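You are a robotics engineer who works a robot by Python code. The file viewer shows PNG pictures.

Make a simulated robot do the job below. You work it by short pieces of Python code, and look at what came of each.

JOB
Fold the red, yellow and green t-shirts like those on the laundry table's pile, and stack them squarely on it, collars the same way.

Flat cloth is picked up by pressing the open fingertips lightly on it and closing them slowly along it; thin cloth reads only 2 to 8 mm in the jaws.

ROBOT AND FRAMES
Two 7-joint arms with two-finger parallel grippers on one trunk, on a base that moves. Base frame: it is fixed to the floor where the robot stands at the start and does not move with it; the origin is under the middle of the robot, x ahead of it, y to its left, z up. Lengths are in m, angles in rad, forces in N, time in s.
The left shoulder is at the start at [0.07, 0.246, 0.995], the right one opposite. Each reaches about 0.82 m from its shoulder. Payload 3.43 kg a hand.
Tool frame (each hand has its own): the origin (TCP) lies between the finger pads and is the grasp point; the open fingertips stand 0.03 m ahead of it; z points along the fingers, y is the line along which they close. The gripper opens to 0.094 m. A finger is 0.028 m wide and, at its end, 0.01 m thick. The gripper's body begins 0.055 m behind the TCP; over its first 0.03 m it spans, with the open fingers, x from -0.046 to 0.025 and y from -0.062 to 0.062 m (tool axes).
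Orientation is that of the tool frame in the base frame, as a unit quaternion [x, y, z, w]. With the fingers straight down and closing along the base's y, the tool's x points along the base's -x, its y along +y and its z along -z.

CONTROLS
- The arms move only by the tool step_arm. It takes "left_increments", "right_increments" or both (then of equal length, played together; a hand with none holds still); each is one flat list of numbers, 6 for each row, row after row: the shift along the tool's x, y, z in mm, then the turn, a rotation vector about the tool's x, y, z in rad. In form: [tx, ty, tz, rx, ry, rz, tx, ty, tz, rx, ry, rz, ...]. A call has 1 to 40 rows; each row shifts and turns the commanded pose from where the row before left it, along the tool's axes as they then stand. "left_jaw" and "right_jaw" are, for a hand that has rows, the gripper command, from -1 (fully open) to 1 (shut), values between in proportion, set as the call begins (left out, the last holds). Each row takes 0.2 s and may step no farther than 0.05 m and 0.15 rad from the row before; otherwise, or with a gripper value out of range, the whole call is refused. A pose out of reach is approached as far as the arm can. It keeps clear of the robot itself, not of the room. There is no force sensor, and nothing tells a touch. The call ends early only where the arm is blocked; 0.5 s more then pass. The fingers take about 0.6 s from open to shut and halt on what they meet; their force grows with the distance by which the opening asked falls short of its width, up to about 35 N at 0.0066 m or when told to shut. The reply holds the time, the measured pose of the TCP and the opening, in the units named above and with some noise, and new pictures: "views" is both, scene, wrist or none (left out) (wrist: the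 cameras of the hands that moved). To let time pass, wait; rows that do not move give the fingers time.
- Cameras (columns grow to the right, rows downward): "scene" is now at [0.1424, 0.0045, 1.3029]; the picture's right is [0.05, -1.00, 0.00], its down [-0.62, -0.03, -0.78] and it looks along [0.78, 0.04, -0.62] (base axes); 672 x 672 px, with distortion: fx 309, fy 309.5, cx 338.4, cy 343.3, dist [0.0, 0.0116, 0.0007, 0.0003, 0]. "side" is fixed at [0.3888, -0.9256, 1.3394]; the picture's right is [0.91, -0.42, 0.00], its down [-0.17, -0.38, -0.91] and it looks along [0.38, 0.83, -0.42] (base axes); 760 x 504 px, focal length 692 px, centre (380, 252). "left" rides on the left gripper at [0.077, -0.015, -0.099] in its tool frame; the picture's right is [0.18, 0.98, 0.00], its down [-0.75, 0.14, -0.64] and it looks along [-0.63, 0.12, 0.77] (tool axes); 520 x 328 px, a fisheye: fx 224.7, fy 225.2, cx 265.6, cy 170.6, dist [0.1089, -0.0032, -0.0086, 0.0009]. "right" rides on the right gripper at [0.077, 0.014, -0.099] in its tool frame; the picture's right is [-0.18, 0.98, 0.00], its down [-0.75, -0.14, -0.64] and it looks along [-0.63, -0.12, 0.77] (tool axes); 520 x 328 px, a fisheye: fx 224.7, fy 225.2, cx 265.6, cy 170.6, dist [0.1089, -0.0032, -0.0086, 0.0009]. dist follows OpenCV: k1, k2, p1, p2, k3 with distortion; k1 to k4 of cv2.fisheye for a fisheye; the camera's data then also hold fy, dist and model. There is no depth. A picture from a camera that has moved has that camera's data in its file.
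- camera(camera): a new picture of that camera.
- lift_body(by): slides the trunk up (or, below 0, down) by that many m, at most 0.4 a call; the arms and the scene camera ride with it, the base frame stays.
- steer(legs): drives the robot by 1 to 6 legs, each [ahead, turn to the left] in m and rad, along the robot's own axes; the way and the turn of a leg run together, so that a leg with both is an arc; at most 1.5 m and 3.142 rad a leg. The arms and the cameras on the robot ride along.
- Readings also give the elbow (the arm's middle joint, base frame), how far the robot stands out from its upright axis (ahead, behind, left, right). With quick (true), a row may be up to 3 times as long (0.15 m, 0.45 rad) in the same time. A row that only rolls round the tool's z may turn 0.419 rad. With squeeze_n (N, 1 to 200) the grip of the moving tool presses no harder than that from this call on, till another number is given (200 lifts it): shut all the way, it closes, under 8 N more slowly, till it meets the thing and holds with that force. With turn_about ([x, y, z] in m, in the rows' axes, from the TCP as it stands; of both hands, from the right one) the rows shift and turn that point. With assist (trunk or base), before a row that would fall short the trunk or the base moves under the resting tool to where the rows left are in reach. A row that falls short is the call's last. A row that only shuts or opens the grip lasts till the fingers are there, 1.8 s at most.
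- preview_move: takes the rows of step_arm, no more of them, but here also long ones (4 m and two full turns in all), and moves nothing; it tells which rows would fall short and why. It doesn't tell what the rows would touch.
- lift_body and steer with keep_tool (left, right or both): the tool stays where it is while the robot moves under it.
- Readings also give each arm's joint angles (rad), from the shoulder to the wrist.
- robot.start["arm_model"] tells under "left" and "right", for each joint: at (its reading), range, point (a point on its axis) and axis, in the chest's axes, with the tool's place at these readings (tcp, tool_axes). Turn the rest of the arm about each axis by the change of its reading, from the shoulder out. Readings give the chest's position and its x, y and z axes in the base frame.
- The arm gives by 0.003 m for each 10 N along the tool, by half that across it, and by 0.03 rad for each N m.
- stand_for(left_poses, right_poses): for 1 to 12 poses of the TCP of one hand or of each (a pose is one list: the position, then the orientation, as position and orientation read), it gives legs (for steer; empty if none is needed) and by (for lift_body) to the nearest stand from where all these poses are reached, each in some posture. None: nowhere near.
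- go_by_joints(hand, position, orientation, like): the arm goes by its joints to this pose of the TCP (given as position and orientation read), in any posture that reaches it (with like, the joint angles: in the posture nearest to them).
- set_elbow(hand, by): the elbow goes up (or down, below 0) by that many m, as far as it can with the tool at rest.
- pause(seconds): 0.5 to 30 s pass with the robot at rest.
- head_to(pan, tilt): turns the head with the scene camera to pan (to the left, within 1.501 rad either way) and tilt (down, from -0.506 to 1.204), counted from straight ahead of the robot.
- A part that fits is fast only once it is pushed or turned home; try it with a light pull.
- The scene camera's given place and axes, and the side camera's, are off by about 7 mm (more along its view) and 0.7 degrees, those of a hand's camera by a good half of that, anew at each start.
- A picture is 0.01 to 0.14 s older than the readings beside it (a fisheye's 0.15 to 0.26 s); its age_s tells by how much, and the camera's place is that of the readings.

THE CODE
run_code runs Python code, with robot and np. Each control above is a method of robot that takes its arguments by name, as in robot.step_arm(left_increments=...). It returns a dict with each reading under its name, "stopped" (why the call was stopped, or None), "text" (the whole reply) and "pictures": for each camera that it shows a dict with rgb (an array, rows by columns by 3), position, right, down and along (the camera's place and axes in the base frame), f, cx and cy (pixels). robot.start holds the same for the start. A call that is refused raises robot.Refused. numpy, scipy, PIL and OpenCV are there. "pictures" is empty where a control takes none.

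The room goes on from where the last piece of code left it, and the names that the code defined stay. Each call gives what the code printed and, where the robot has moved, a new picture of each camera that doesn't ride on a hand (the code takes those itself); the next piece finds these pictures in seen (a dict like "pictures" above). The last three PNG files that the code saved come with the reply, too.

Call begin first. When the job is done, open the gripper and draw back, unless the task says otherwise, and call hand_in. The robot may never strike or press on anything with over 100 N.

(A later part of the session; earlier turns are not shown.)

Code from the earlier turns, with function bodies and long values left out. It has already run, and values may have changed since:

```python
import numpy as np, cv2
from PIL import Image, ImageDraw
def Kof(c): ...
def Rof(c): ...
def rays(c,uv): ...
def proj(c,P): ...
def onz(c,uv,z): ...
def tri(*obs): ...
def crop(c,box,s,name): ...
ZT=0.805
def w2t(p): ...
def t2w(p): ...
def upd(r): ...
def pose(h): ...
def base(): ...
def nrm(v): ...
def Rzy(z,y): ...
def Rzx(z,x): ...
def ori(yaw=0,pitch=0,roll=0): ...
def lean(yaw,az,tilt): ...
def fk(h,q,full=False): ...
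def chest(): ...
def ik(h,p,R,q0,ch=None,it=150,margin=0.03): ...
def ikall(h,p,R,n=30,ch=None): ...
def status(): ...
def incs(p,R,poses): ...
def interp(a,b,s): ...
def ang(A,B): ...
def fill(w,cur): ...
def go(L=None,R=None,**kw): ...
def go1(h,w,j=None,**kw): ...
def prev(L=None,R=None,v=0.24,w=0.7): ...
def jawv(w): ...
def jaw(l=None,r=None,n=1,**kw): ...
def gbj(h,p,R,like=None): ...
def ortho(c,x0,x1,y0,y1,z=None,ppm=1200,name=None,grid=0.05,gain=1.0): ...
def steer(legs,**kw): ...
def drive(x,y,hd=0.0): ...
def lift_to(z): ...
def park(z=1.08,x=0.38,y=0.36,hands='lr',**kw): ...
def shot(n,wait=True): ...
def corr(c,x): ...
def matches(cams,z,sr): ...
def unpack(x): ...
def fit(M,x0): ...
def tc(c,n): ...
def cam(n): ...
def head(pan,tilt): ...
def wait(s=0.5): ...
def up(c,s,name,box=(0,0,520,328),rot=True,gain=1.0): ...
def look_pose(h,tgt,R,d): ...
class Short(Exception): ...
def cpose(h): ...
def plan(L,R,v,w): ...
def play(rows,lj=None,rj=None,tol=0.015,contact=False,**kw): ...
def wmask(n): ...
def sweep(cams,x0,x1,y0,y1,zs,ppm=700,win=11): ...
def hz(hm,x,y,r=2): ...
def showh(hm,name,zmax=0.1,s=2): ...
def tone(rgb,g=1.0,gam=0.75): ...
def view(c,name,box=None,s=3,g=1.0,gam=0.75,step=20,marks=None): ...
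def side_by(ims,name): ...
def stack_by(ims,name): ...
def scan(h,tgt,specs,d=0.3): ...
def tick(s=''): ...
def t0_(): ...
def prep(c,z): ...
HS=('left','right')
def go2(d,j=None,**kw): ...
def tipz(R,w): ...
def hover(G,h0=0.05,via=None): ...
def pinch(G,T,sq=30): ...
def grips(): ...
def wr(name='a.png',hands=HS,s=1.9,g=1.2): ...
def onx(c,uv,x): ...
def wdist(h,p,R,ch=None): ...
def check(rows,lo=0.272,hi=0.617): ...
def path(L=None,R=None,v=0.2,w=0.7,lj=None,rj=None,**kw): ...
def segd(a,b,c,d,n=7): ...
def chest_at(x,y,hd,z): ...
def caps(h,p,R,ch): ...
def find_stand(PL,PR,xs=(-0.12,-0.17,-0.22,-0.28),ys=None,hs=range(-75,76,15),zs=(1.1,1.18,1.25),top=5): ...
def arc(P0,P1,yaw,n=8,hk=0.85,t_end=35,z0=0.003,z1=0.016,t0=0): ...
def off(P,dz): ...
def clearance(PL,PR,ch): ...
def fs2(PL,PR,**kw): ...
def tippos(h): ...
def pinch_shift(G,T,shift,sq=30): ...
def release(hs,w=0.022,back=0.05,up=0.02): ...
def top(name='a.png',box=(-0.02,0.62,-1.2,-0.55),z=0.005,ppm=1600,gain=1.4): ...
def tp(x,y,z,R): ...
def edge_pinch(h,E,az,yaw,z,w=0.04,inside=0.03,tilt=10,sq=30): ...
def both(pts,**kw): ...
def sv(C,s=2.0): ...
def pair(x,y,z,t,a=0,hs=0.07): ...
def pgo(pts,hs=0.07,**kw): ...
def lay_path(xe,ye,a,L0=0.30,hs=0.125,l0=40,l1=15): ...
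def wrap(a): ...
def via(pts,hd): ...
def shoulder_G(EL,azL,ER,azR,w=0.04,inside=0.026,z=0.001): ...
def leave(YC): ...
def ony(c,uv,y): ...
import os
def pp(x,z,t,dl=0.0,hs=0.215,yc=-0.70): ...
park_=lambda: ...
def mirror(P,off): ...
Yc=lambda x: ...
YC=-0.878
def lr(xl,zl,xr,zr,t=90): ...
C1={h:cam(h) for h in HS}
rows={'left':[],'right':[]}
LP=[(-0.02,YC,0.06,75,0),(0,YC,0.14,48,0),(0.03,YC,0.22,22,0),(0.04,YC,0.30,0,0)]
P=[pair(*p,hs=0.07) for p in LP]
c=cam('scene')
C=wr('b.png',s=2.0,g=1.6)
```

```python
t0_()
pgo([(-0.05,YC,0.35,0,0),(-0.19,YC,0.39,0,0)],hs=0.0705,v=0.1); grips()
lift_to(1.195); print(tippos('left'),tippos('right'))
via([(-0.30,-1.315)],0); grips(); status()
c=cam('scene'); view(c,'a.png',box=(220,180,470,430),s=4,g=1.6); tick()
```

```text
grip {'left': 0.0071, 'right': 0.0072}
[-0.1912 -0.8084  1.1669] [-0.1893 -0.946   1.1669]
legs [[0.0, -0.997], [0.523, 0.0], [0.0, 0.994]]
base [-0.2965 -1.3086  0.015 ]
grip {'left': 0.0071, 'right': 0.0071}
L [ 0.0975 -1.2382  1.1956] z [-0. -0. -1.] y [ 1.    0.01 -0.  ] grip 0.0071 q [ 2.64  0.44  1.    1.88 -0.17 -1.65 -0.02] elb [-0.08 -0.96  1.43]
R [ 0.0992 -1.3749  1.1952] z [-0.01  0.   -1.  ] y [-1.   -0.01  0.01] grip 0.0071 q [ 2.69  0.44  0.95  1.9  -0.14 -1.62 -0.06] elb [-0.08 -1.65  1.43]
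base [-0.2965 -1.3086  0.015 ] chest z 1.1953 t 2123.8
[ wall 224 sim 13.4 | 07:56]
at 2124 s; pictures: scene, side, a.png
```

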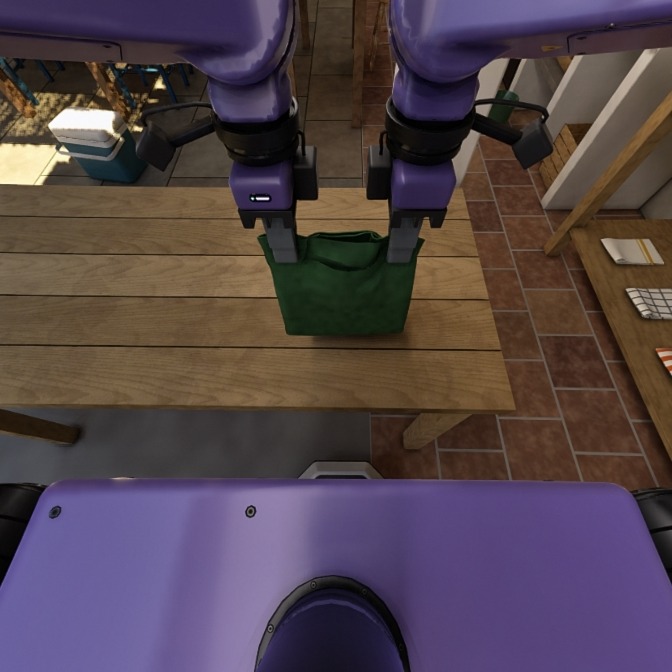

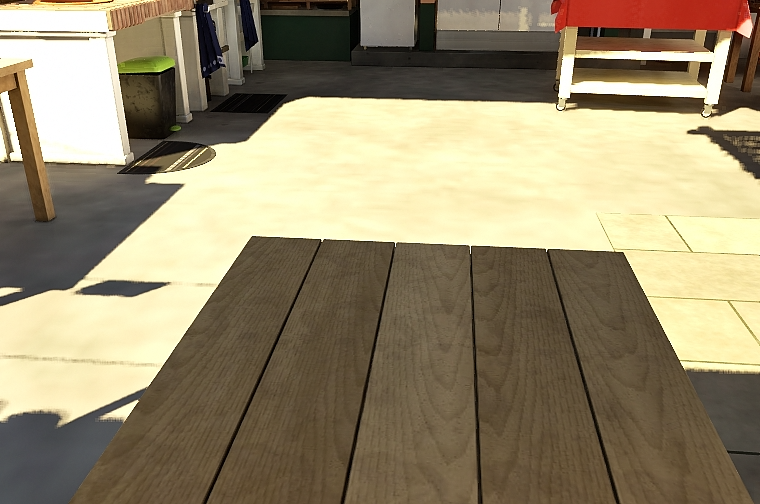

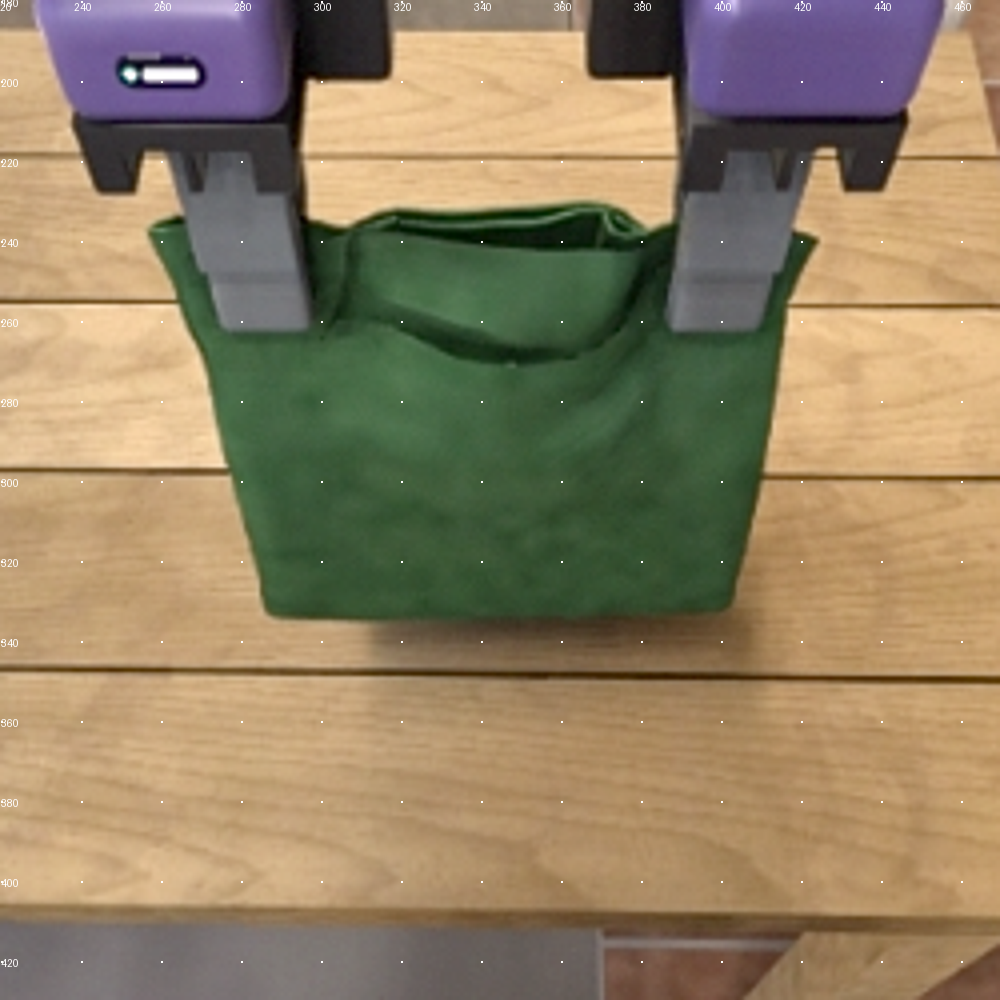

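```python
t0_()
b=base(); steer([[-0.097-b[0],0]]); wait(0.5); status()
C=wr('b.png',s=2.4,g=1.3); c=cam('scene'); view(c,'a.png',box=(220,220,470,470),s=4,g=1.6); tick()
```

```text
L [ 0.2976 -1.2329  1.1947] z [-0.   -0.01 -1.  ] y [ 1.    0.02 -0.  ] grip 0.0071 q [ 2.64  0.44  1.    1.88 -0.17 -1.65 -0.02] elb [ 0.11 -0.95  1.43]
R [ 0.2986 -1.3706  1.1953] z [-0.  0. -1.] y [-1.   -0.01  0.  ] grip 0.0071 q [ 2.69  0.44  0.95  1.9  -0.14 -1.62 -0.06] elb [ 0.12 -1.65  1.44]
base [-0.092  -1.3057  0.014 ] chest z 1.196 t 2128.9
[ wall 99 sim 5.1 | 07:58]
at 2130 s; pictures: scene, side, b.png, a.png
```

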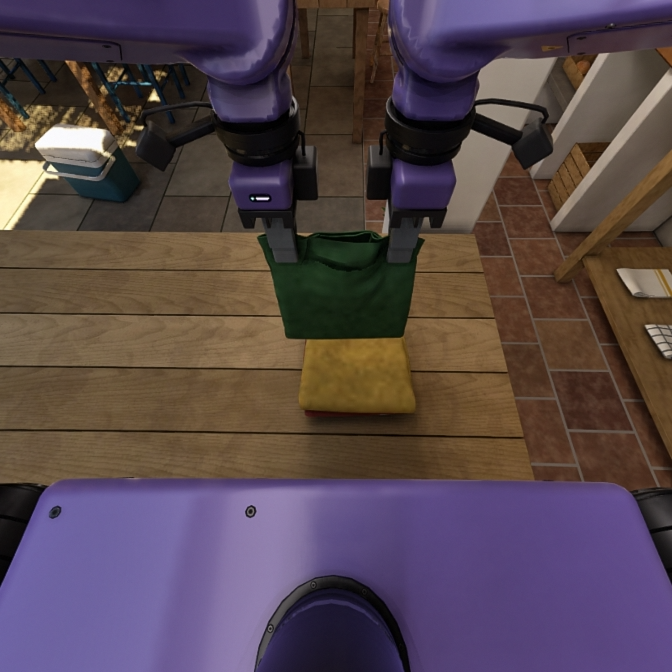

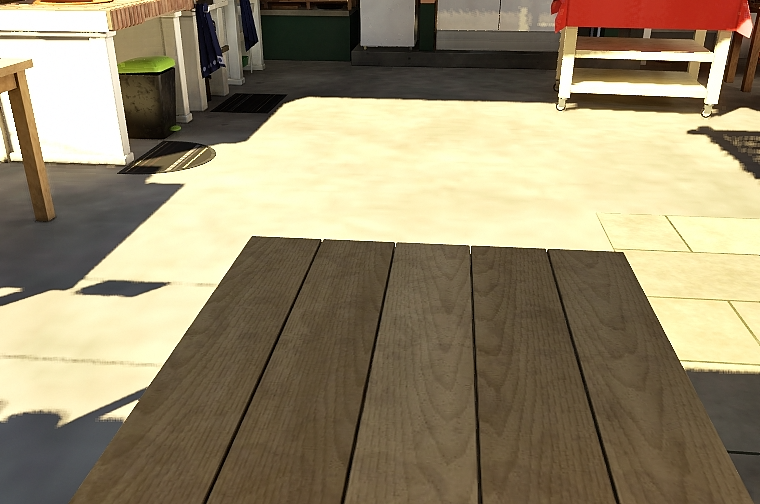

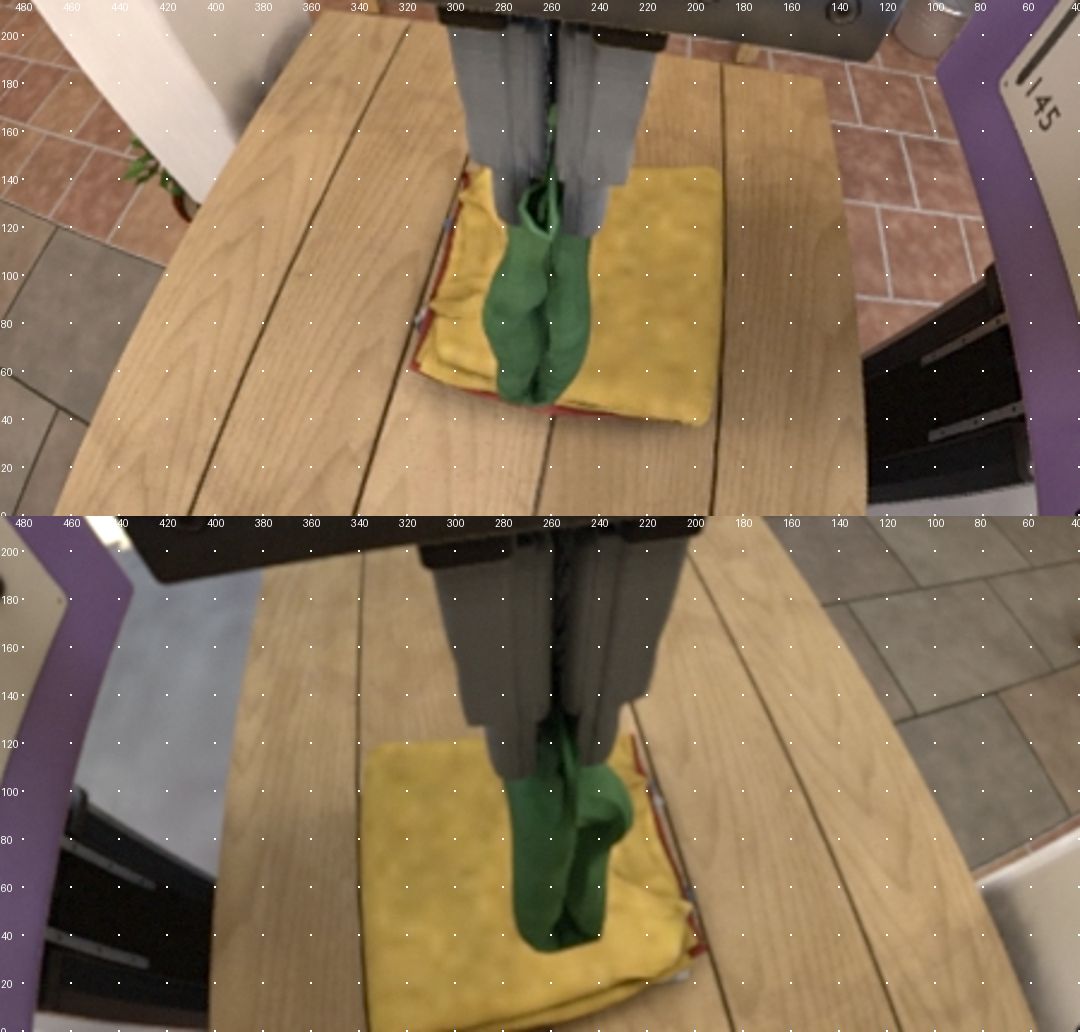

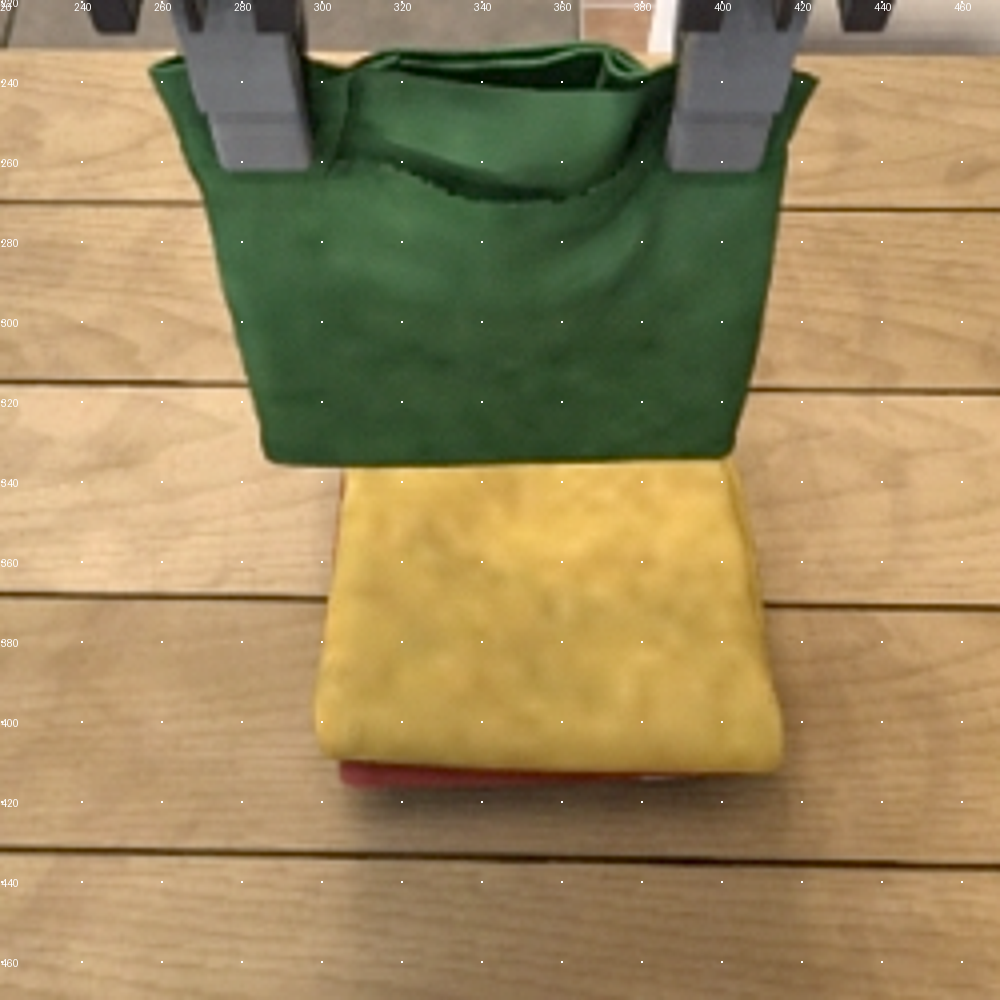

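```python
Z=np.array([0,0,ZT])
def T3(*a):
    r=tri(*a); print((r[0]-Z).round(4),np.round(r[1],4))
T3((C['left'],(194,38)),(c,(300,407)),(C['right'],(337,119)))
T3((C['left'],(191,145)),(c,(414,411)))
T3((C['left'],(315,64)),(C['right'],(228,123)))
T3((C['left'],(294,144)),(C['right'],(195,31)))
ortho(c,0.1,0.5,-1.5,-1.15,z=ZT+0.08,ppm=2200,name='t1.png',grid=0.025,gain=1.4)
ortho(C['left'],0.1,0.5,-1.5,-1.15,z=ZT+0.075,ppm=2200,name='t2.png',grid=0.025,gain=1.2)
side_by([Image.open('t1.png'),Image.open('t2.png')],'a.png'); os.remove('t1.png'); os.remove('t2.png')
# hanging nose
T3((C['left'],(268,46)),(c,(286,334)))
T3((C['right'],(255,34)),(c,(402,333)))
print(tippos('left')-Z,tippos('right')-Z)
```

```text
[ 0.1768 -1.2222  0.096 ] [0.0011 0.0042 0.0038]
[ 0.1756 -1.4414  0.0932] [0.0055 0.0055]
[ 0.3987 -1.2326  0.0666] [0.0001 0.0001]
[ 0.4107 -1.422   0.0573] [0.0002 0.0002]
[ 0.2984 -1.2014  0.157 ] [0.0054 0.0054]
[ 0.2995 -1.4077  0.1642] [0.0047 0.0047]
[ 0.2976 -1.2331  0.3652] [ 0.2985 -1.3705  0.3658]
at 2130 s; pictures: a.png
```

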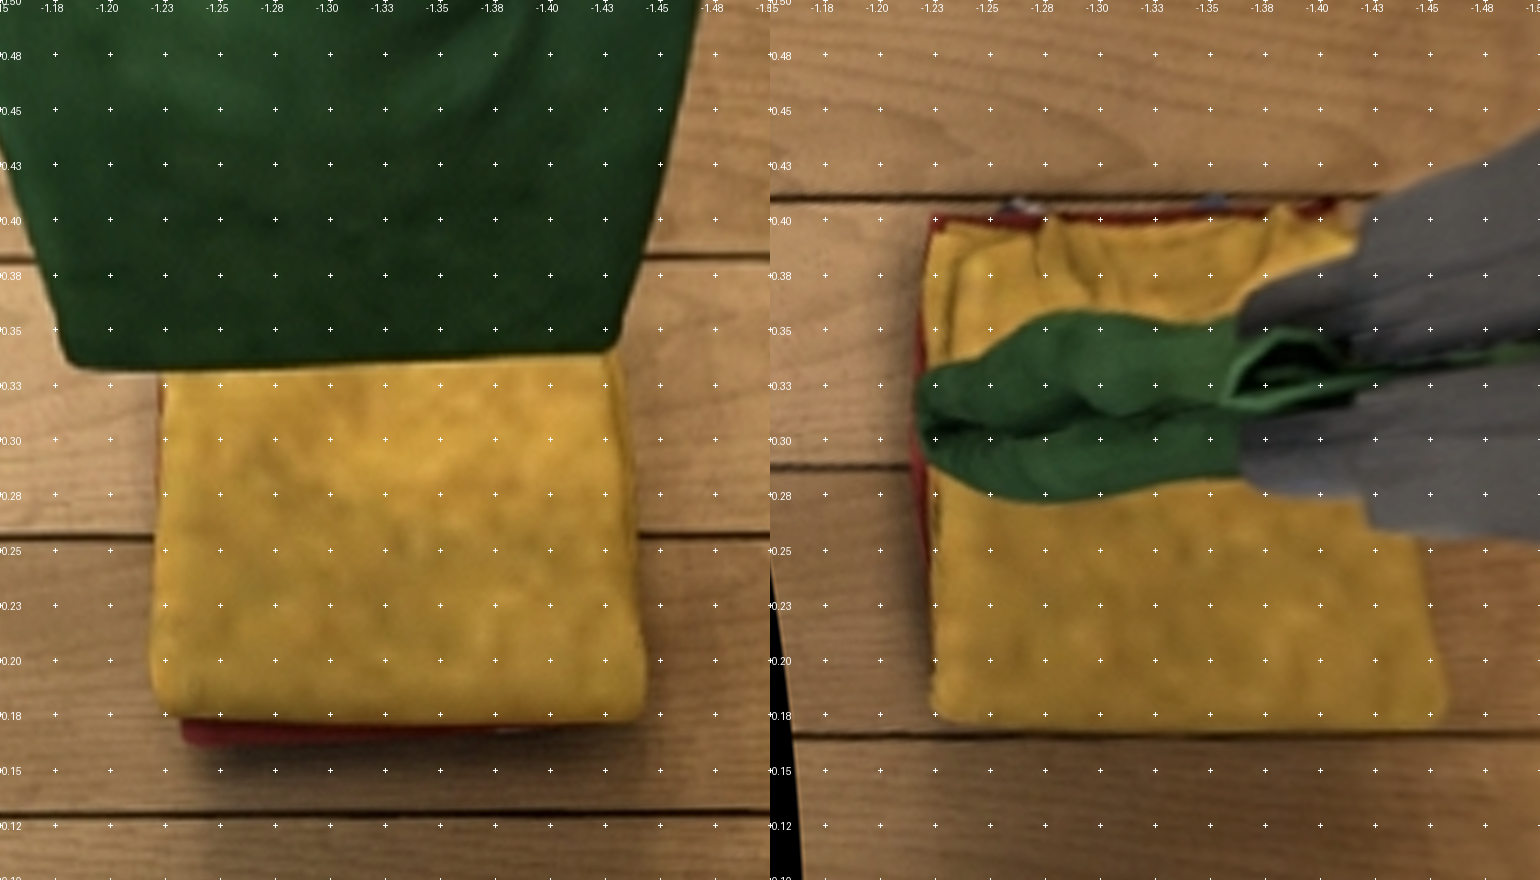

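```python
t0_()
YS=-1.3285
LP=[(0.23,YS,0.35,-4,1),(0.186,YS,0.32,-8,1)]
P=[pair(*p,hs=0.0705) for p in LP]; print([(round(wdist('left',*p[0]),3),round(wdist('right',*p[1]),3)) for p in P],clearance([p[0] for p in P],[p[1] for p in P],chest()))
pgo(LP,hs=0.0705,v=0.06); wait(1.0)
C=wr('b.png',s=2.4,g=1.3); c=cam('scene'); view(c,'a.png',box=(220,250,490,470),s=4,g=1.6); print(tippos('left')-Z,tippos('right')-Z); tick()
```

```text
[(np.float64(0.382), np.float64(0.353)), (np.float64(0.347), np.float64(0.316))] (np.float64(0.03587812437003837), np.float64(0.04105458350329222))
[ 0.183  -1.2578  0.3215] [ 0.1889 -1.3986  0.3211]
[ wall 81 sim 5.5 | 08:00]
at 2135 s; pictures: scene, side, b.png, a.png
```

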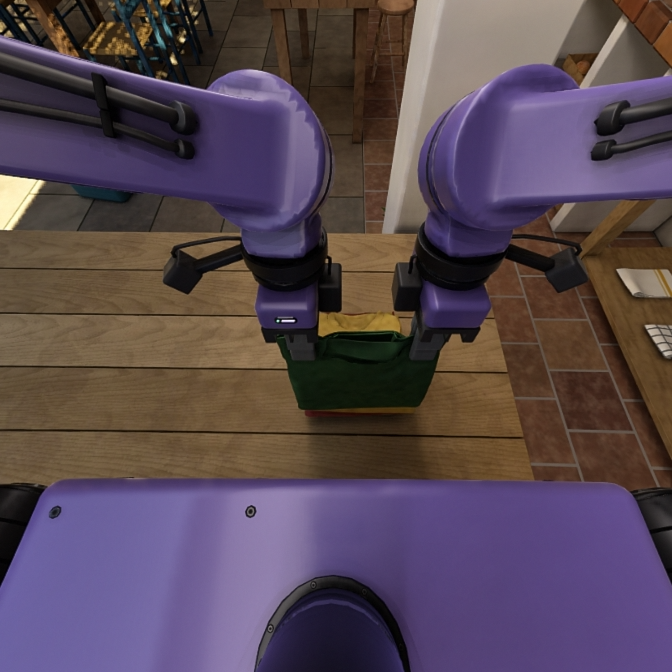

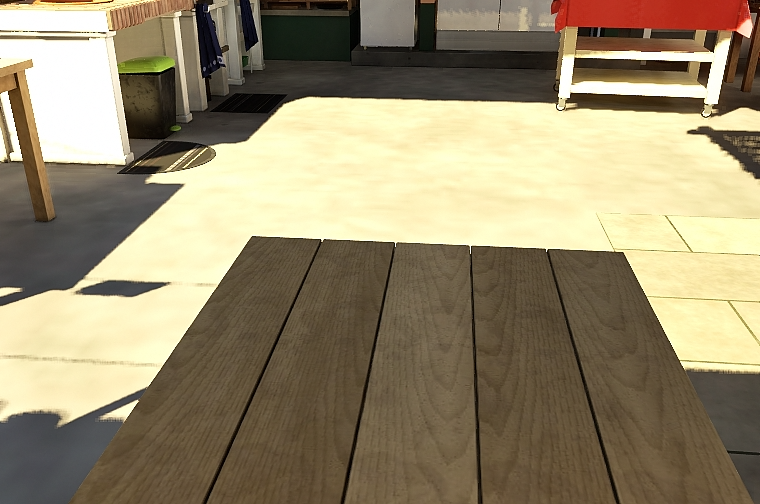

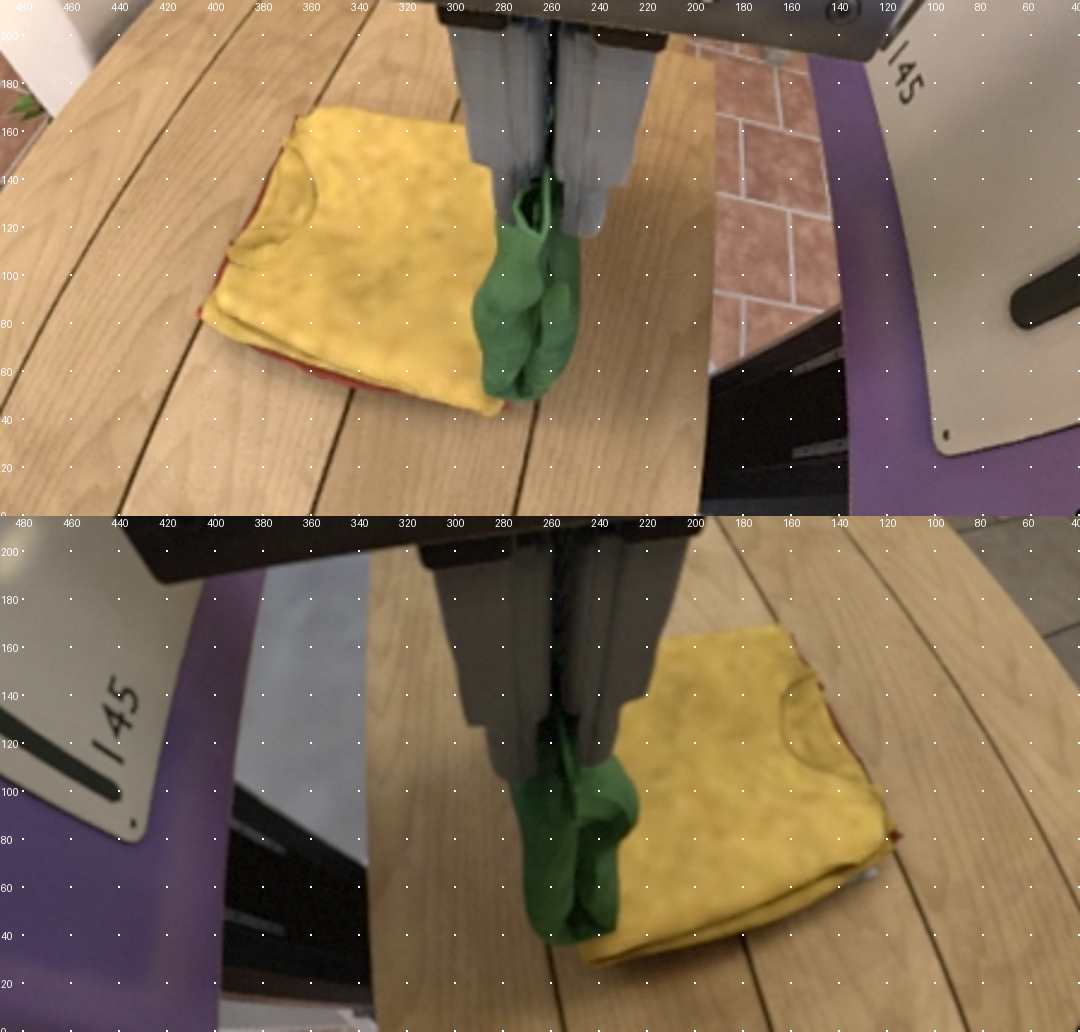

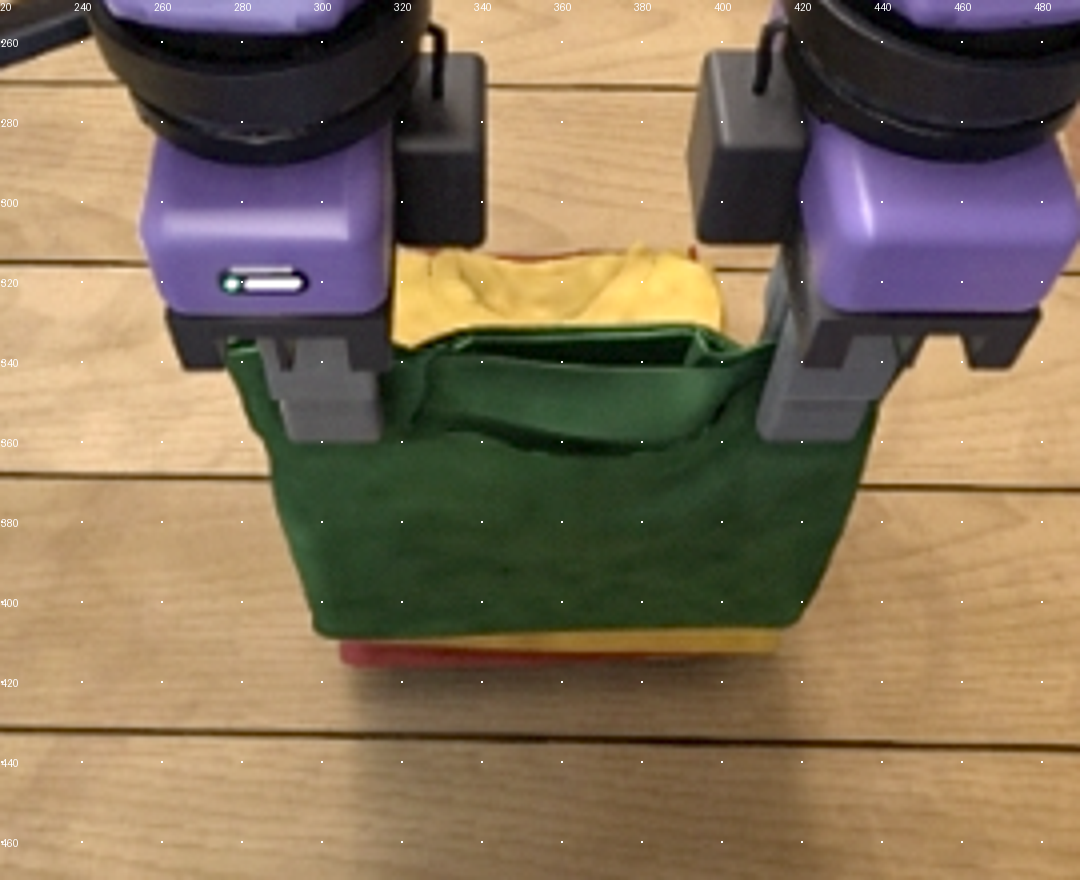

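```python
t0_()
LP=[(0.190,YS,0.312,-8,0),(0.191,YS,0.292,-10,0),(0.248,YS,0.258,-22,0.3),(0.305,YS,0.203,-35,1),(0.343,YS,0.148,-43,1.5)]
P=[pair(*p,hs=0.0705) for p in LP]; print([(round(wdist('left',*p[0]),3),round(wdist('right',*p[1]),3)) for p in P],clearance([p[0] for p in P],[p[1] for p in P],chest()))
pgo(LP[:2],hs=0.0705,v=0.04); pgo(LP[2:],hs=0.0705,v=0.07); wait(0.5)
C=wr('b.png',s=2.4,g=1.3); c=cam('scene'); view(c,'a.png',box=(220,250,490,470),s=4,g=1.6); print(tippos('left')-Z,tippos('right')-Z); grips(); tick()
```

```text
[(np.float64(0.347), np.float64(0.313)), (np.float64(0.346), np.float64(0.312)), (np.float64(0.417), np.float64(0.387)), (np.float64(0.501), np.float64(0.478)), (np.float64(0.564), np.float64(0.545))] (np.float64(0.03699999999999969), np.float64(0.03676579441025046))
[ 0.3401 -1.2557  0.147 ] [ 0.3449 -1.3968  0.1475]
grip {'left': 0.0071, 'right': 0.0071}
[ wall 205 sim 7.9 | 08:04]
at 2143 s; pictures: scene, side, b.png, a.png
```

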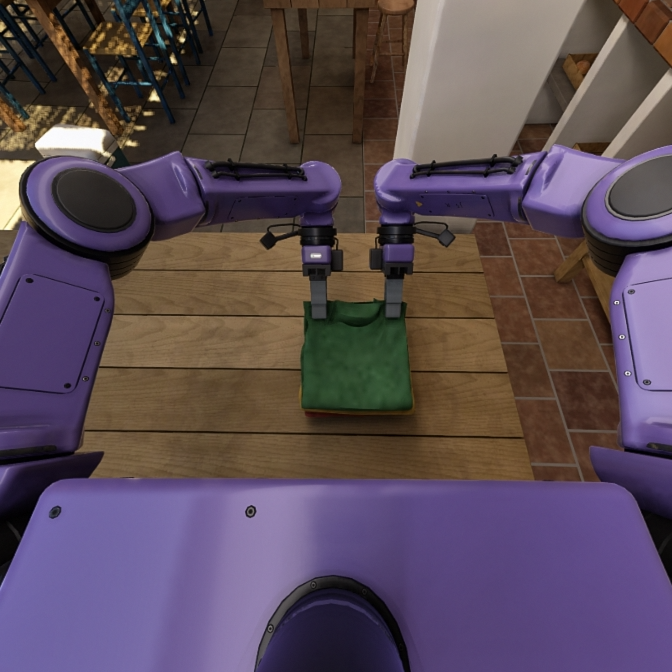

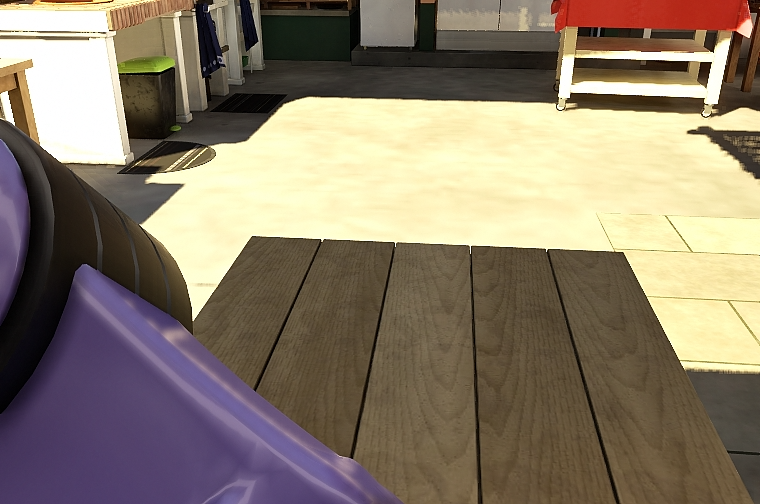

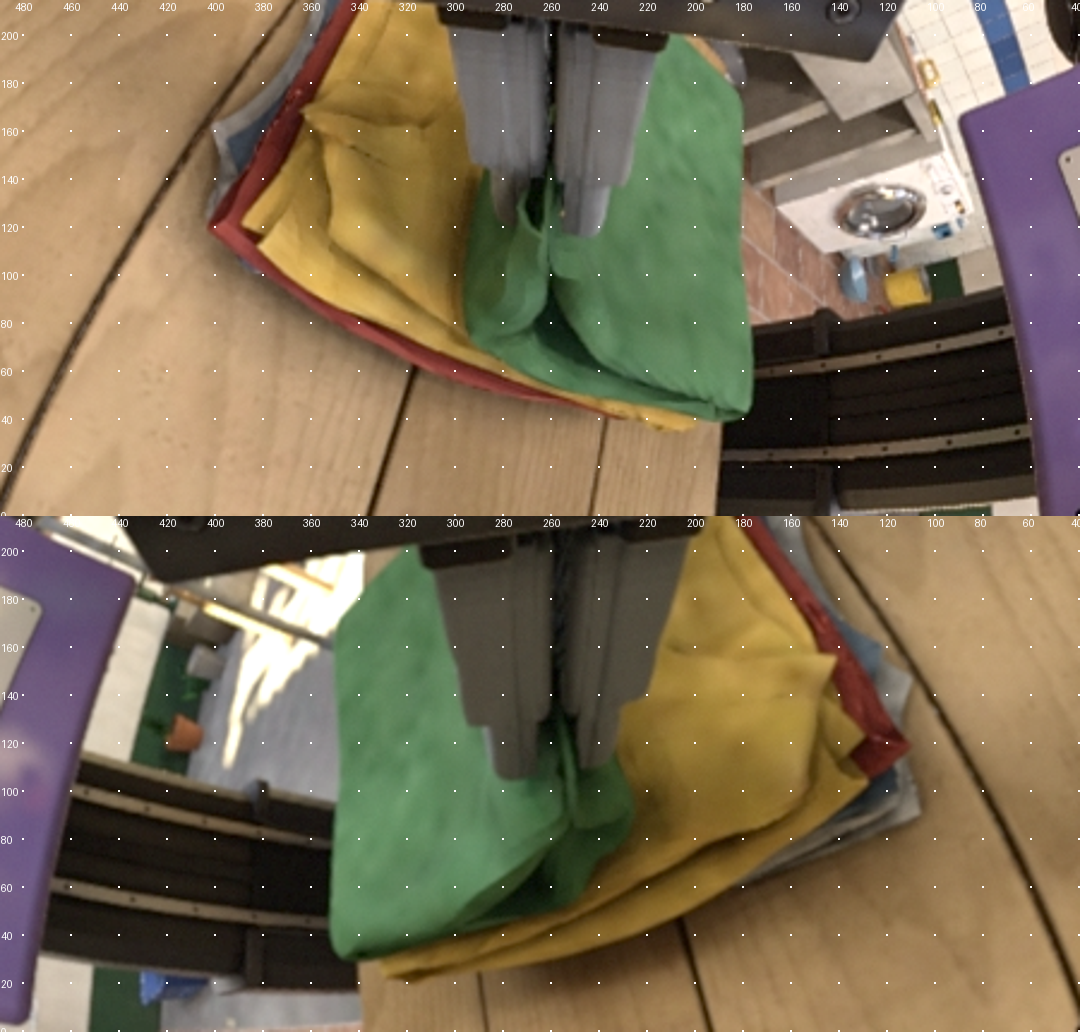

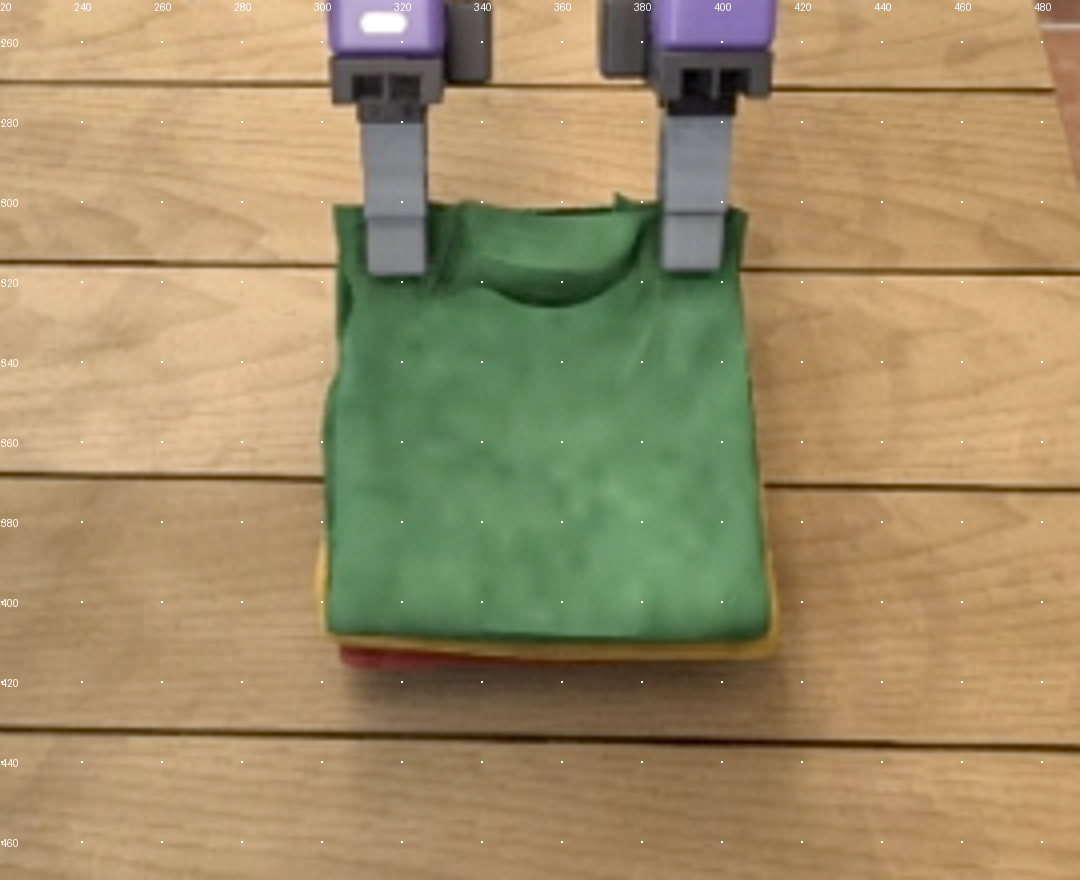

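```python
T3((C['left'],(181,41)),(c,(302,406)))
T3((C['right'],(346,31)),(c,(411,407)))
T3((C['left'],(204,36)),(c,(300,408)))
T3((C['right'],(329,22)),(c,(413,412)))
LP=[(0.357,YS,0.115,-48,1.5),(0.364,YS,0.091,-52,1.5)]
P=[pair(*p,hs=0.0705) for p in LP]; print([(round(wdist('left',*p[0]),3),round(wdist('right',*p[1]),3)) for p in P])
```

```text
[ 0.1716 -1.2308  0.1121] [0.0005 0.0005]
[ 0.1748 -1.429   0.1087] [0. 0.]
[ 0.1756 -1.2241  0.0832] [0.0003 0.0003]
[ 0.1718 -1.438   0.0848] [0.0008 0.0008]
[(np.float64(0.598), np.float64(0.58)), (np.float64(0.622), np.float64(0.605))]
at 2143 s; pictures: none, as the robot has not moved
```

```python
t0_()
LP=[(0.357,YS,0.115,-46,1.5),(0.365,YS,0.091,-48.5,1.5)]; EX=[(0.386,YS,0.102,-42.5,1.5),(0.413,YS,0.121,-35,1.5),(0.427,YS,0.18,-18,1.5)]
P=[pair(*p,hs=0.0705) for p in LP+EX]; print([(round(wdist('left',*p[0]),3),round(wdist('right',*p[1]),3)) for p in P])
pgo(LP,hs=0.0705,v=0.05); C=wr('b.png',s=2.2,g=1.3)
jaw(l=jawv(0.022),r=jawv(0.022),n=3)
pgo(EX,hs=0.0705,v=0.05); wait(0.5); grips()
C=wr('c.png',s=2.2,g=1.3); c=cam('scene'); view(c,'a.png',box=(220,250,490,470),s=4,g=1.6); tick()
```

```text
[(np.float64(0.592), np.float64(0.574)), (np.float64(0.612), np.float64(0.595)), (np.float64(0.61), np.float64(0.593)), (np.float64(0.608), np.float64(0.59)), (np.float64(0.559), np.float64(0.539))]
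grip {'left': 0.022, 'right': 0.0221}
[ wall 236 sim 7.5 | 08:08]
at 2150 s; pictures: scene, side, b.png, c.png, a.png
```

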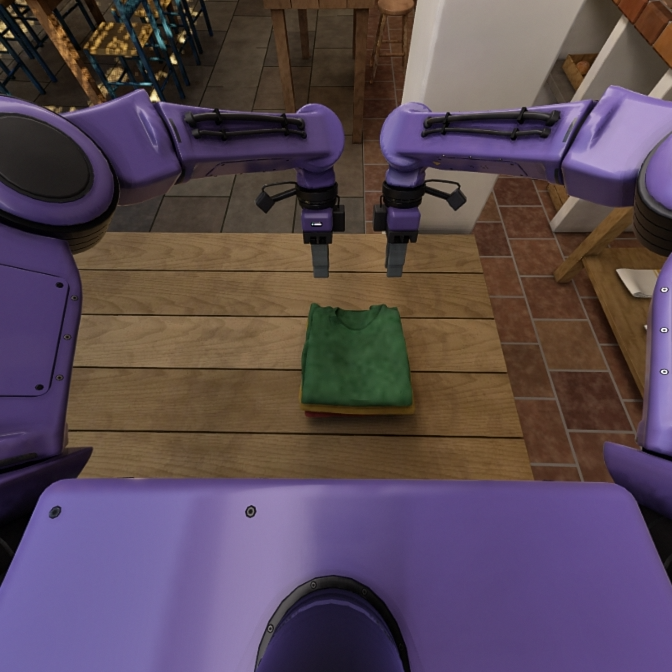

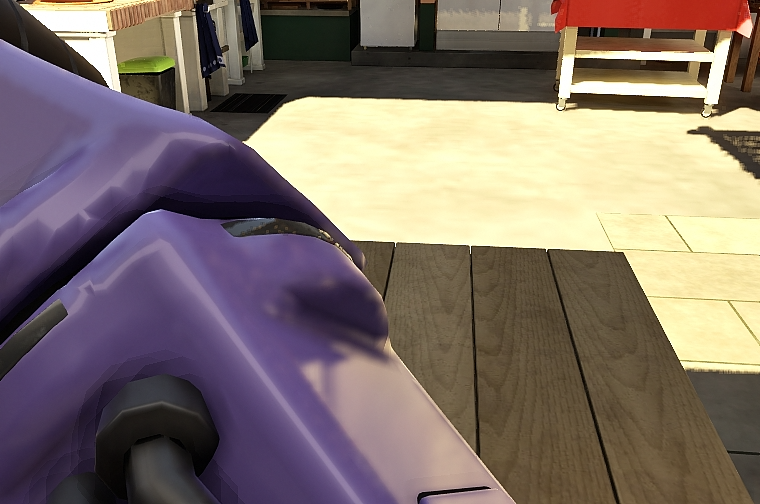

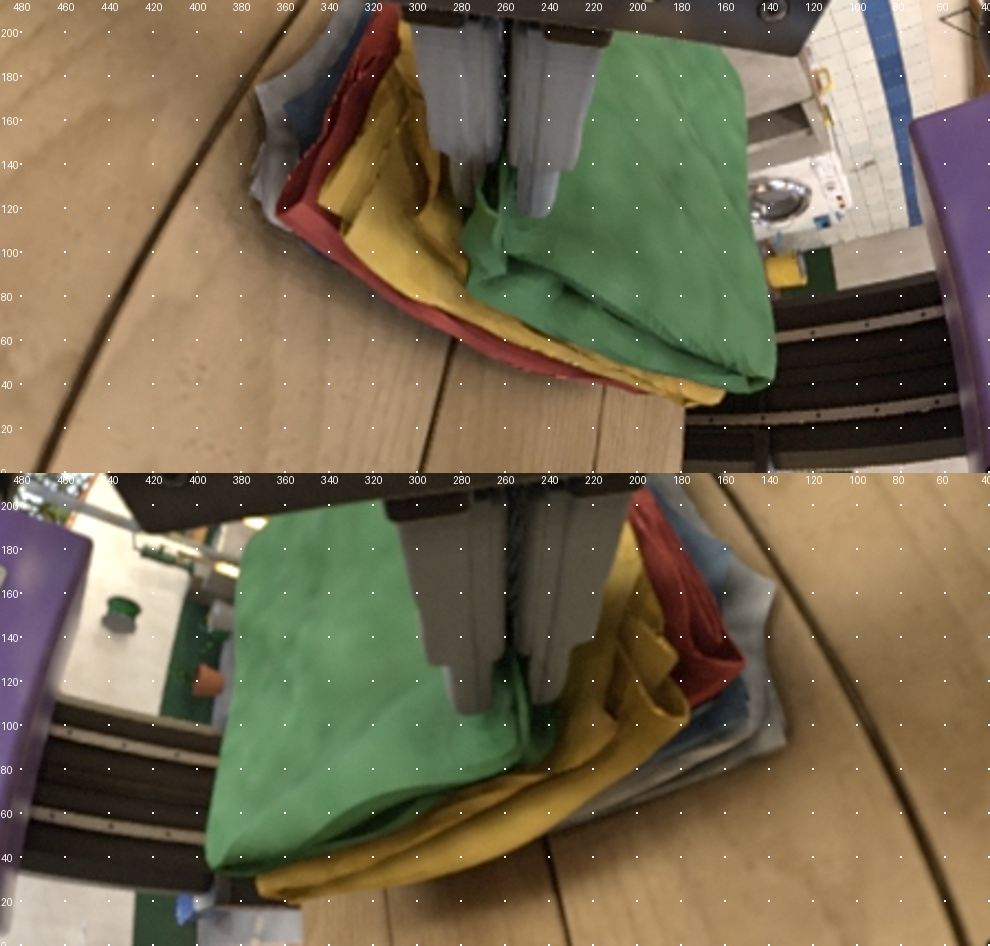

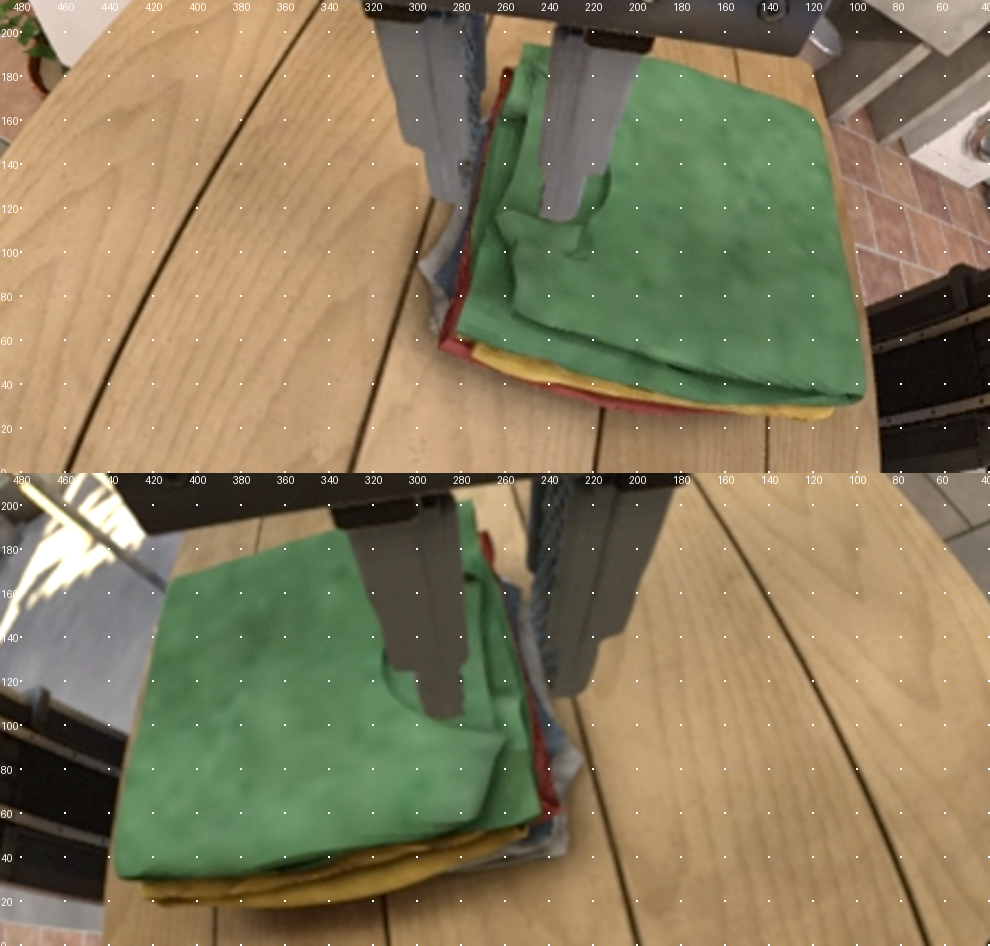

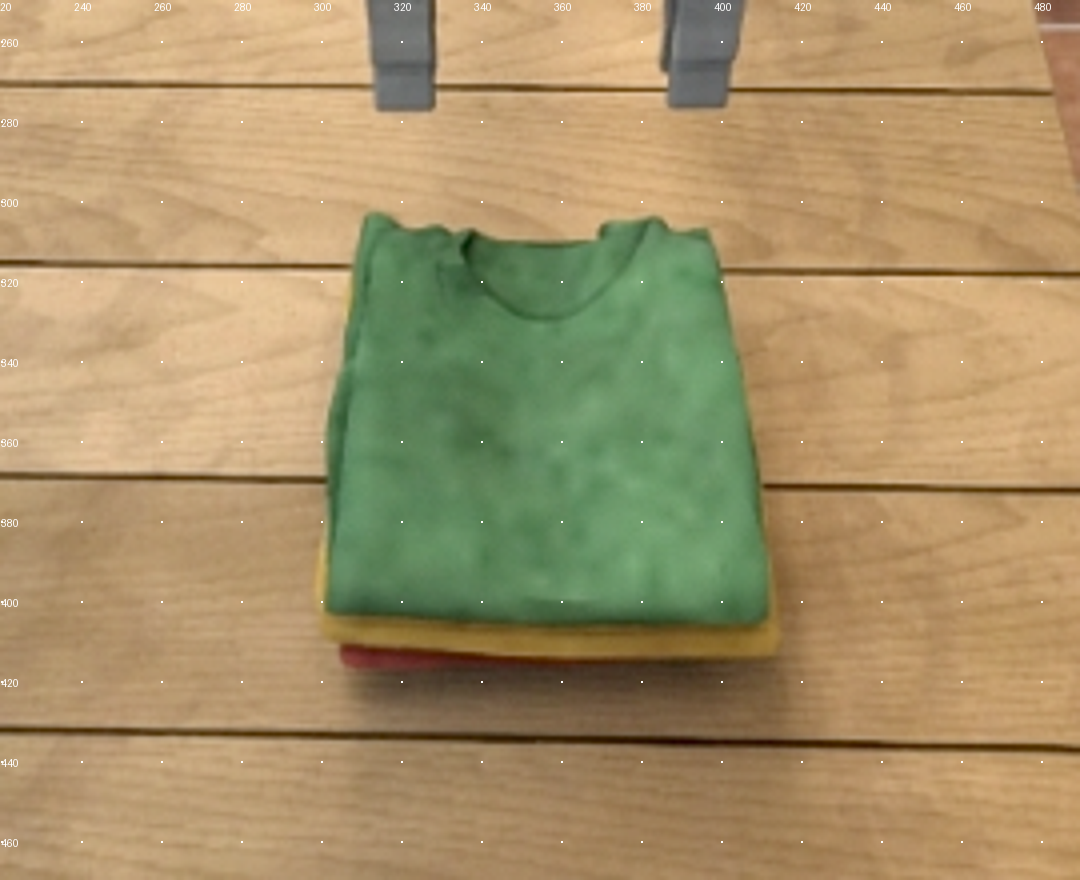

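```python
status()
try:
    pgo([(0.42,-1.3285,0.28,0,0)],hs=0.0705)
except Exception as e:
    print('ERR',repr(e))
status()
```

```text
L [ 0.4338 -1.2576  1.0081] z [-0.31 -0.01 -0.95] y [ 0.95  0.02 -0.31] grip 0.022 q [ 2.    0.05  0.8   1.13 -0.08 -1.69 -0.36] elb [ 0.24 -1.06  1.3 ]
R [ 0.4388 -1.3984  1.0071] z [-0.31 -0.01 -0.95] y [-0.95 -0.03  0.31] grip 0.0221 q [ 2.    0.25  0.85  1.26 -0.21 -1.72 -0.39] elb [ 0.25 -1.59  1.3 ]
base [-0.092  -1.3057  0.014 ] chest z 1.1989 t 2149.8
L [ 0.4191 -1.2582  1.1098] z [ 0. -0. -1.] y [1. 0. 0.] grip 0.022 q [ 2.36  0.15  0.83  1.47 -0.25 -1.47 -0.32] elb [ 0.19 -1.03  1.39]
R [ 0.419  -1.3991  1.1086] z [ 0. -0. -1.] y [-1.  0. -0.] grip 0.0221 q [ 2.35  0.39  0.86  1.62 -0.4  -1.52 -0.26] elb [ 0.19 -1.63  1.37]
base [-0.092  -1.3057  0.014 ] chest z 1.1952 t 2151.0
at 2151 s; pictures: scene, side
```

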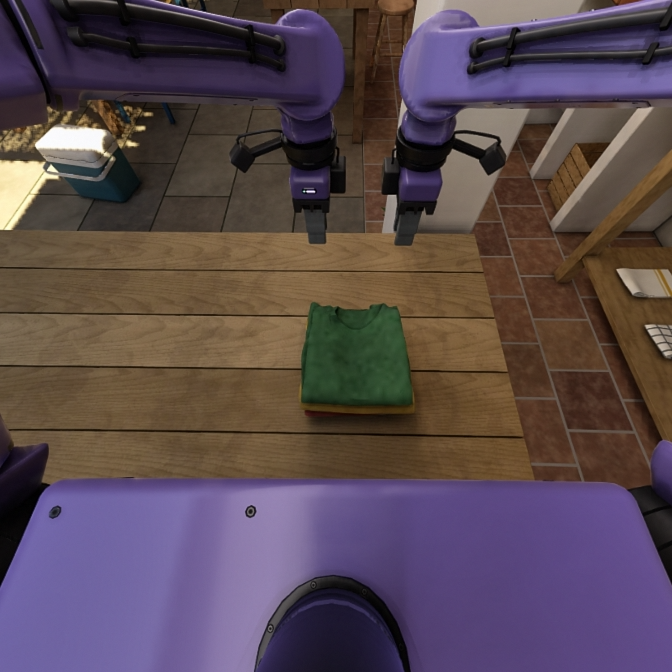

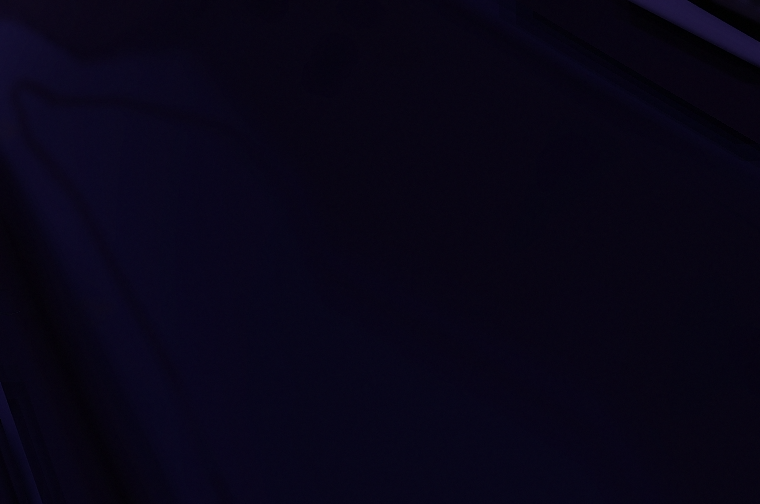

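```python
import inspect
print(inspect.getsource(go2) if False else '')
try:
    go2({'left':[tp(0.3,-1.05,0.3,lean(-90,0,0))],'right':[tp(0.3,-1.6,0.3,lean(90,0,0))]})
except Exception as e:
    print('ERR',repr(e))
status()
```

```text
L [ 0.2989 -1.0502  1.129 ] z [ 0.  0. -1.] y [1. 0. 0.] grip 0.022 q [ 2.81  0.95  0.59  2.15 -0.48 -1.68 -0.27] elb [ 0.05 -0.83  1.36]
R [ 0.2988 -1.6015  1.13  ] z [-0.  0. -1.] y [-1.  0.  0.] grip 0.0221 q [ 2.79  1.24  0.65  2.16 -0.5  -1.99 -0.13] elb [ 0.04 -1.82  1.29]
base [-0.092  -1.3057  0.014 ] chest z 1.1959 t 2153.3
at 2153 s; pictures: scene, side
```

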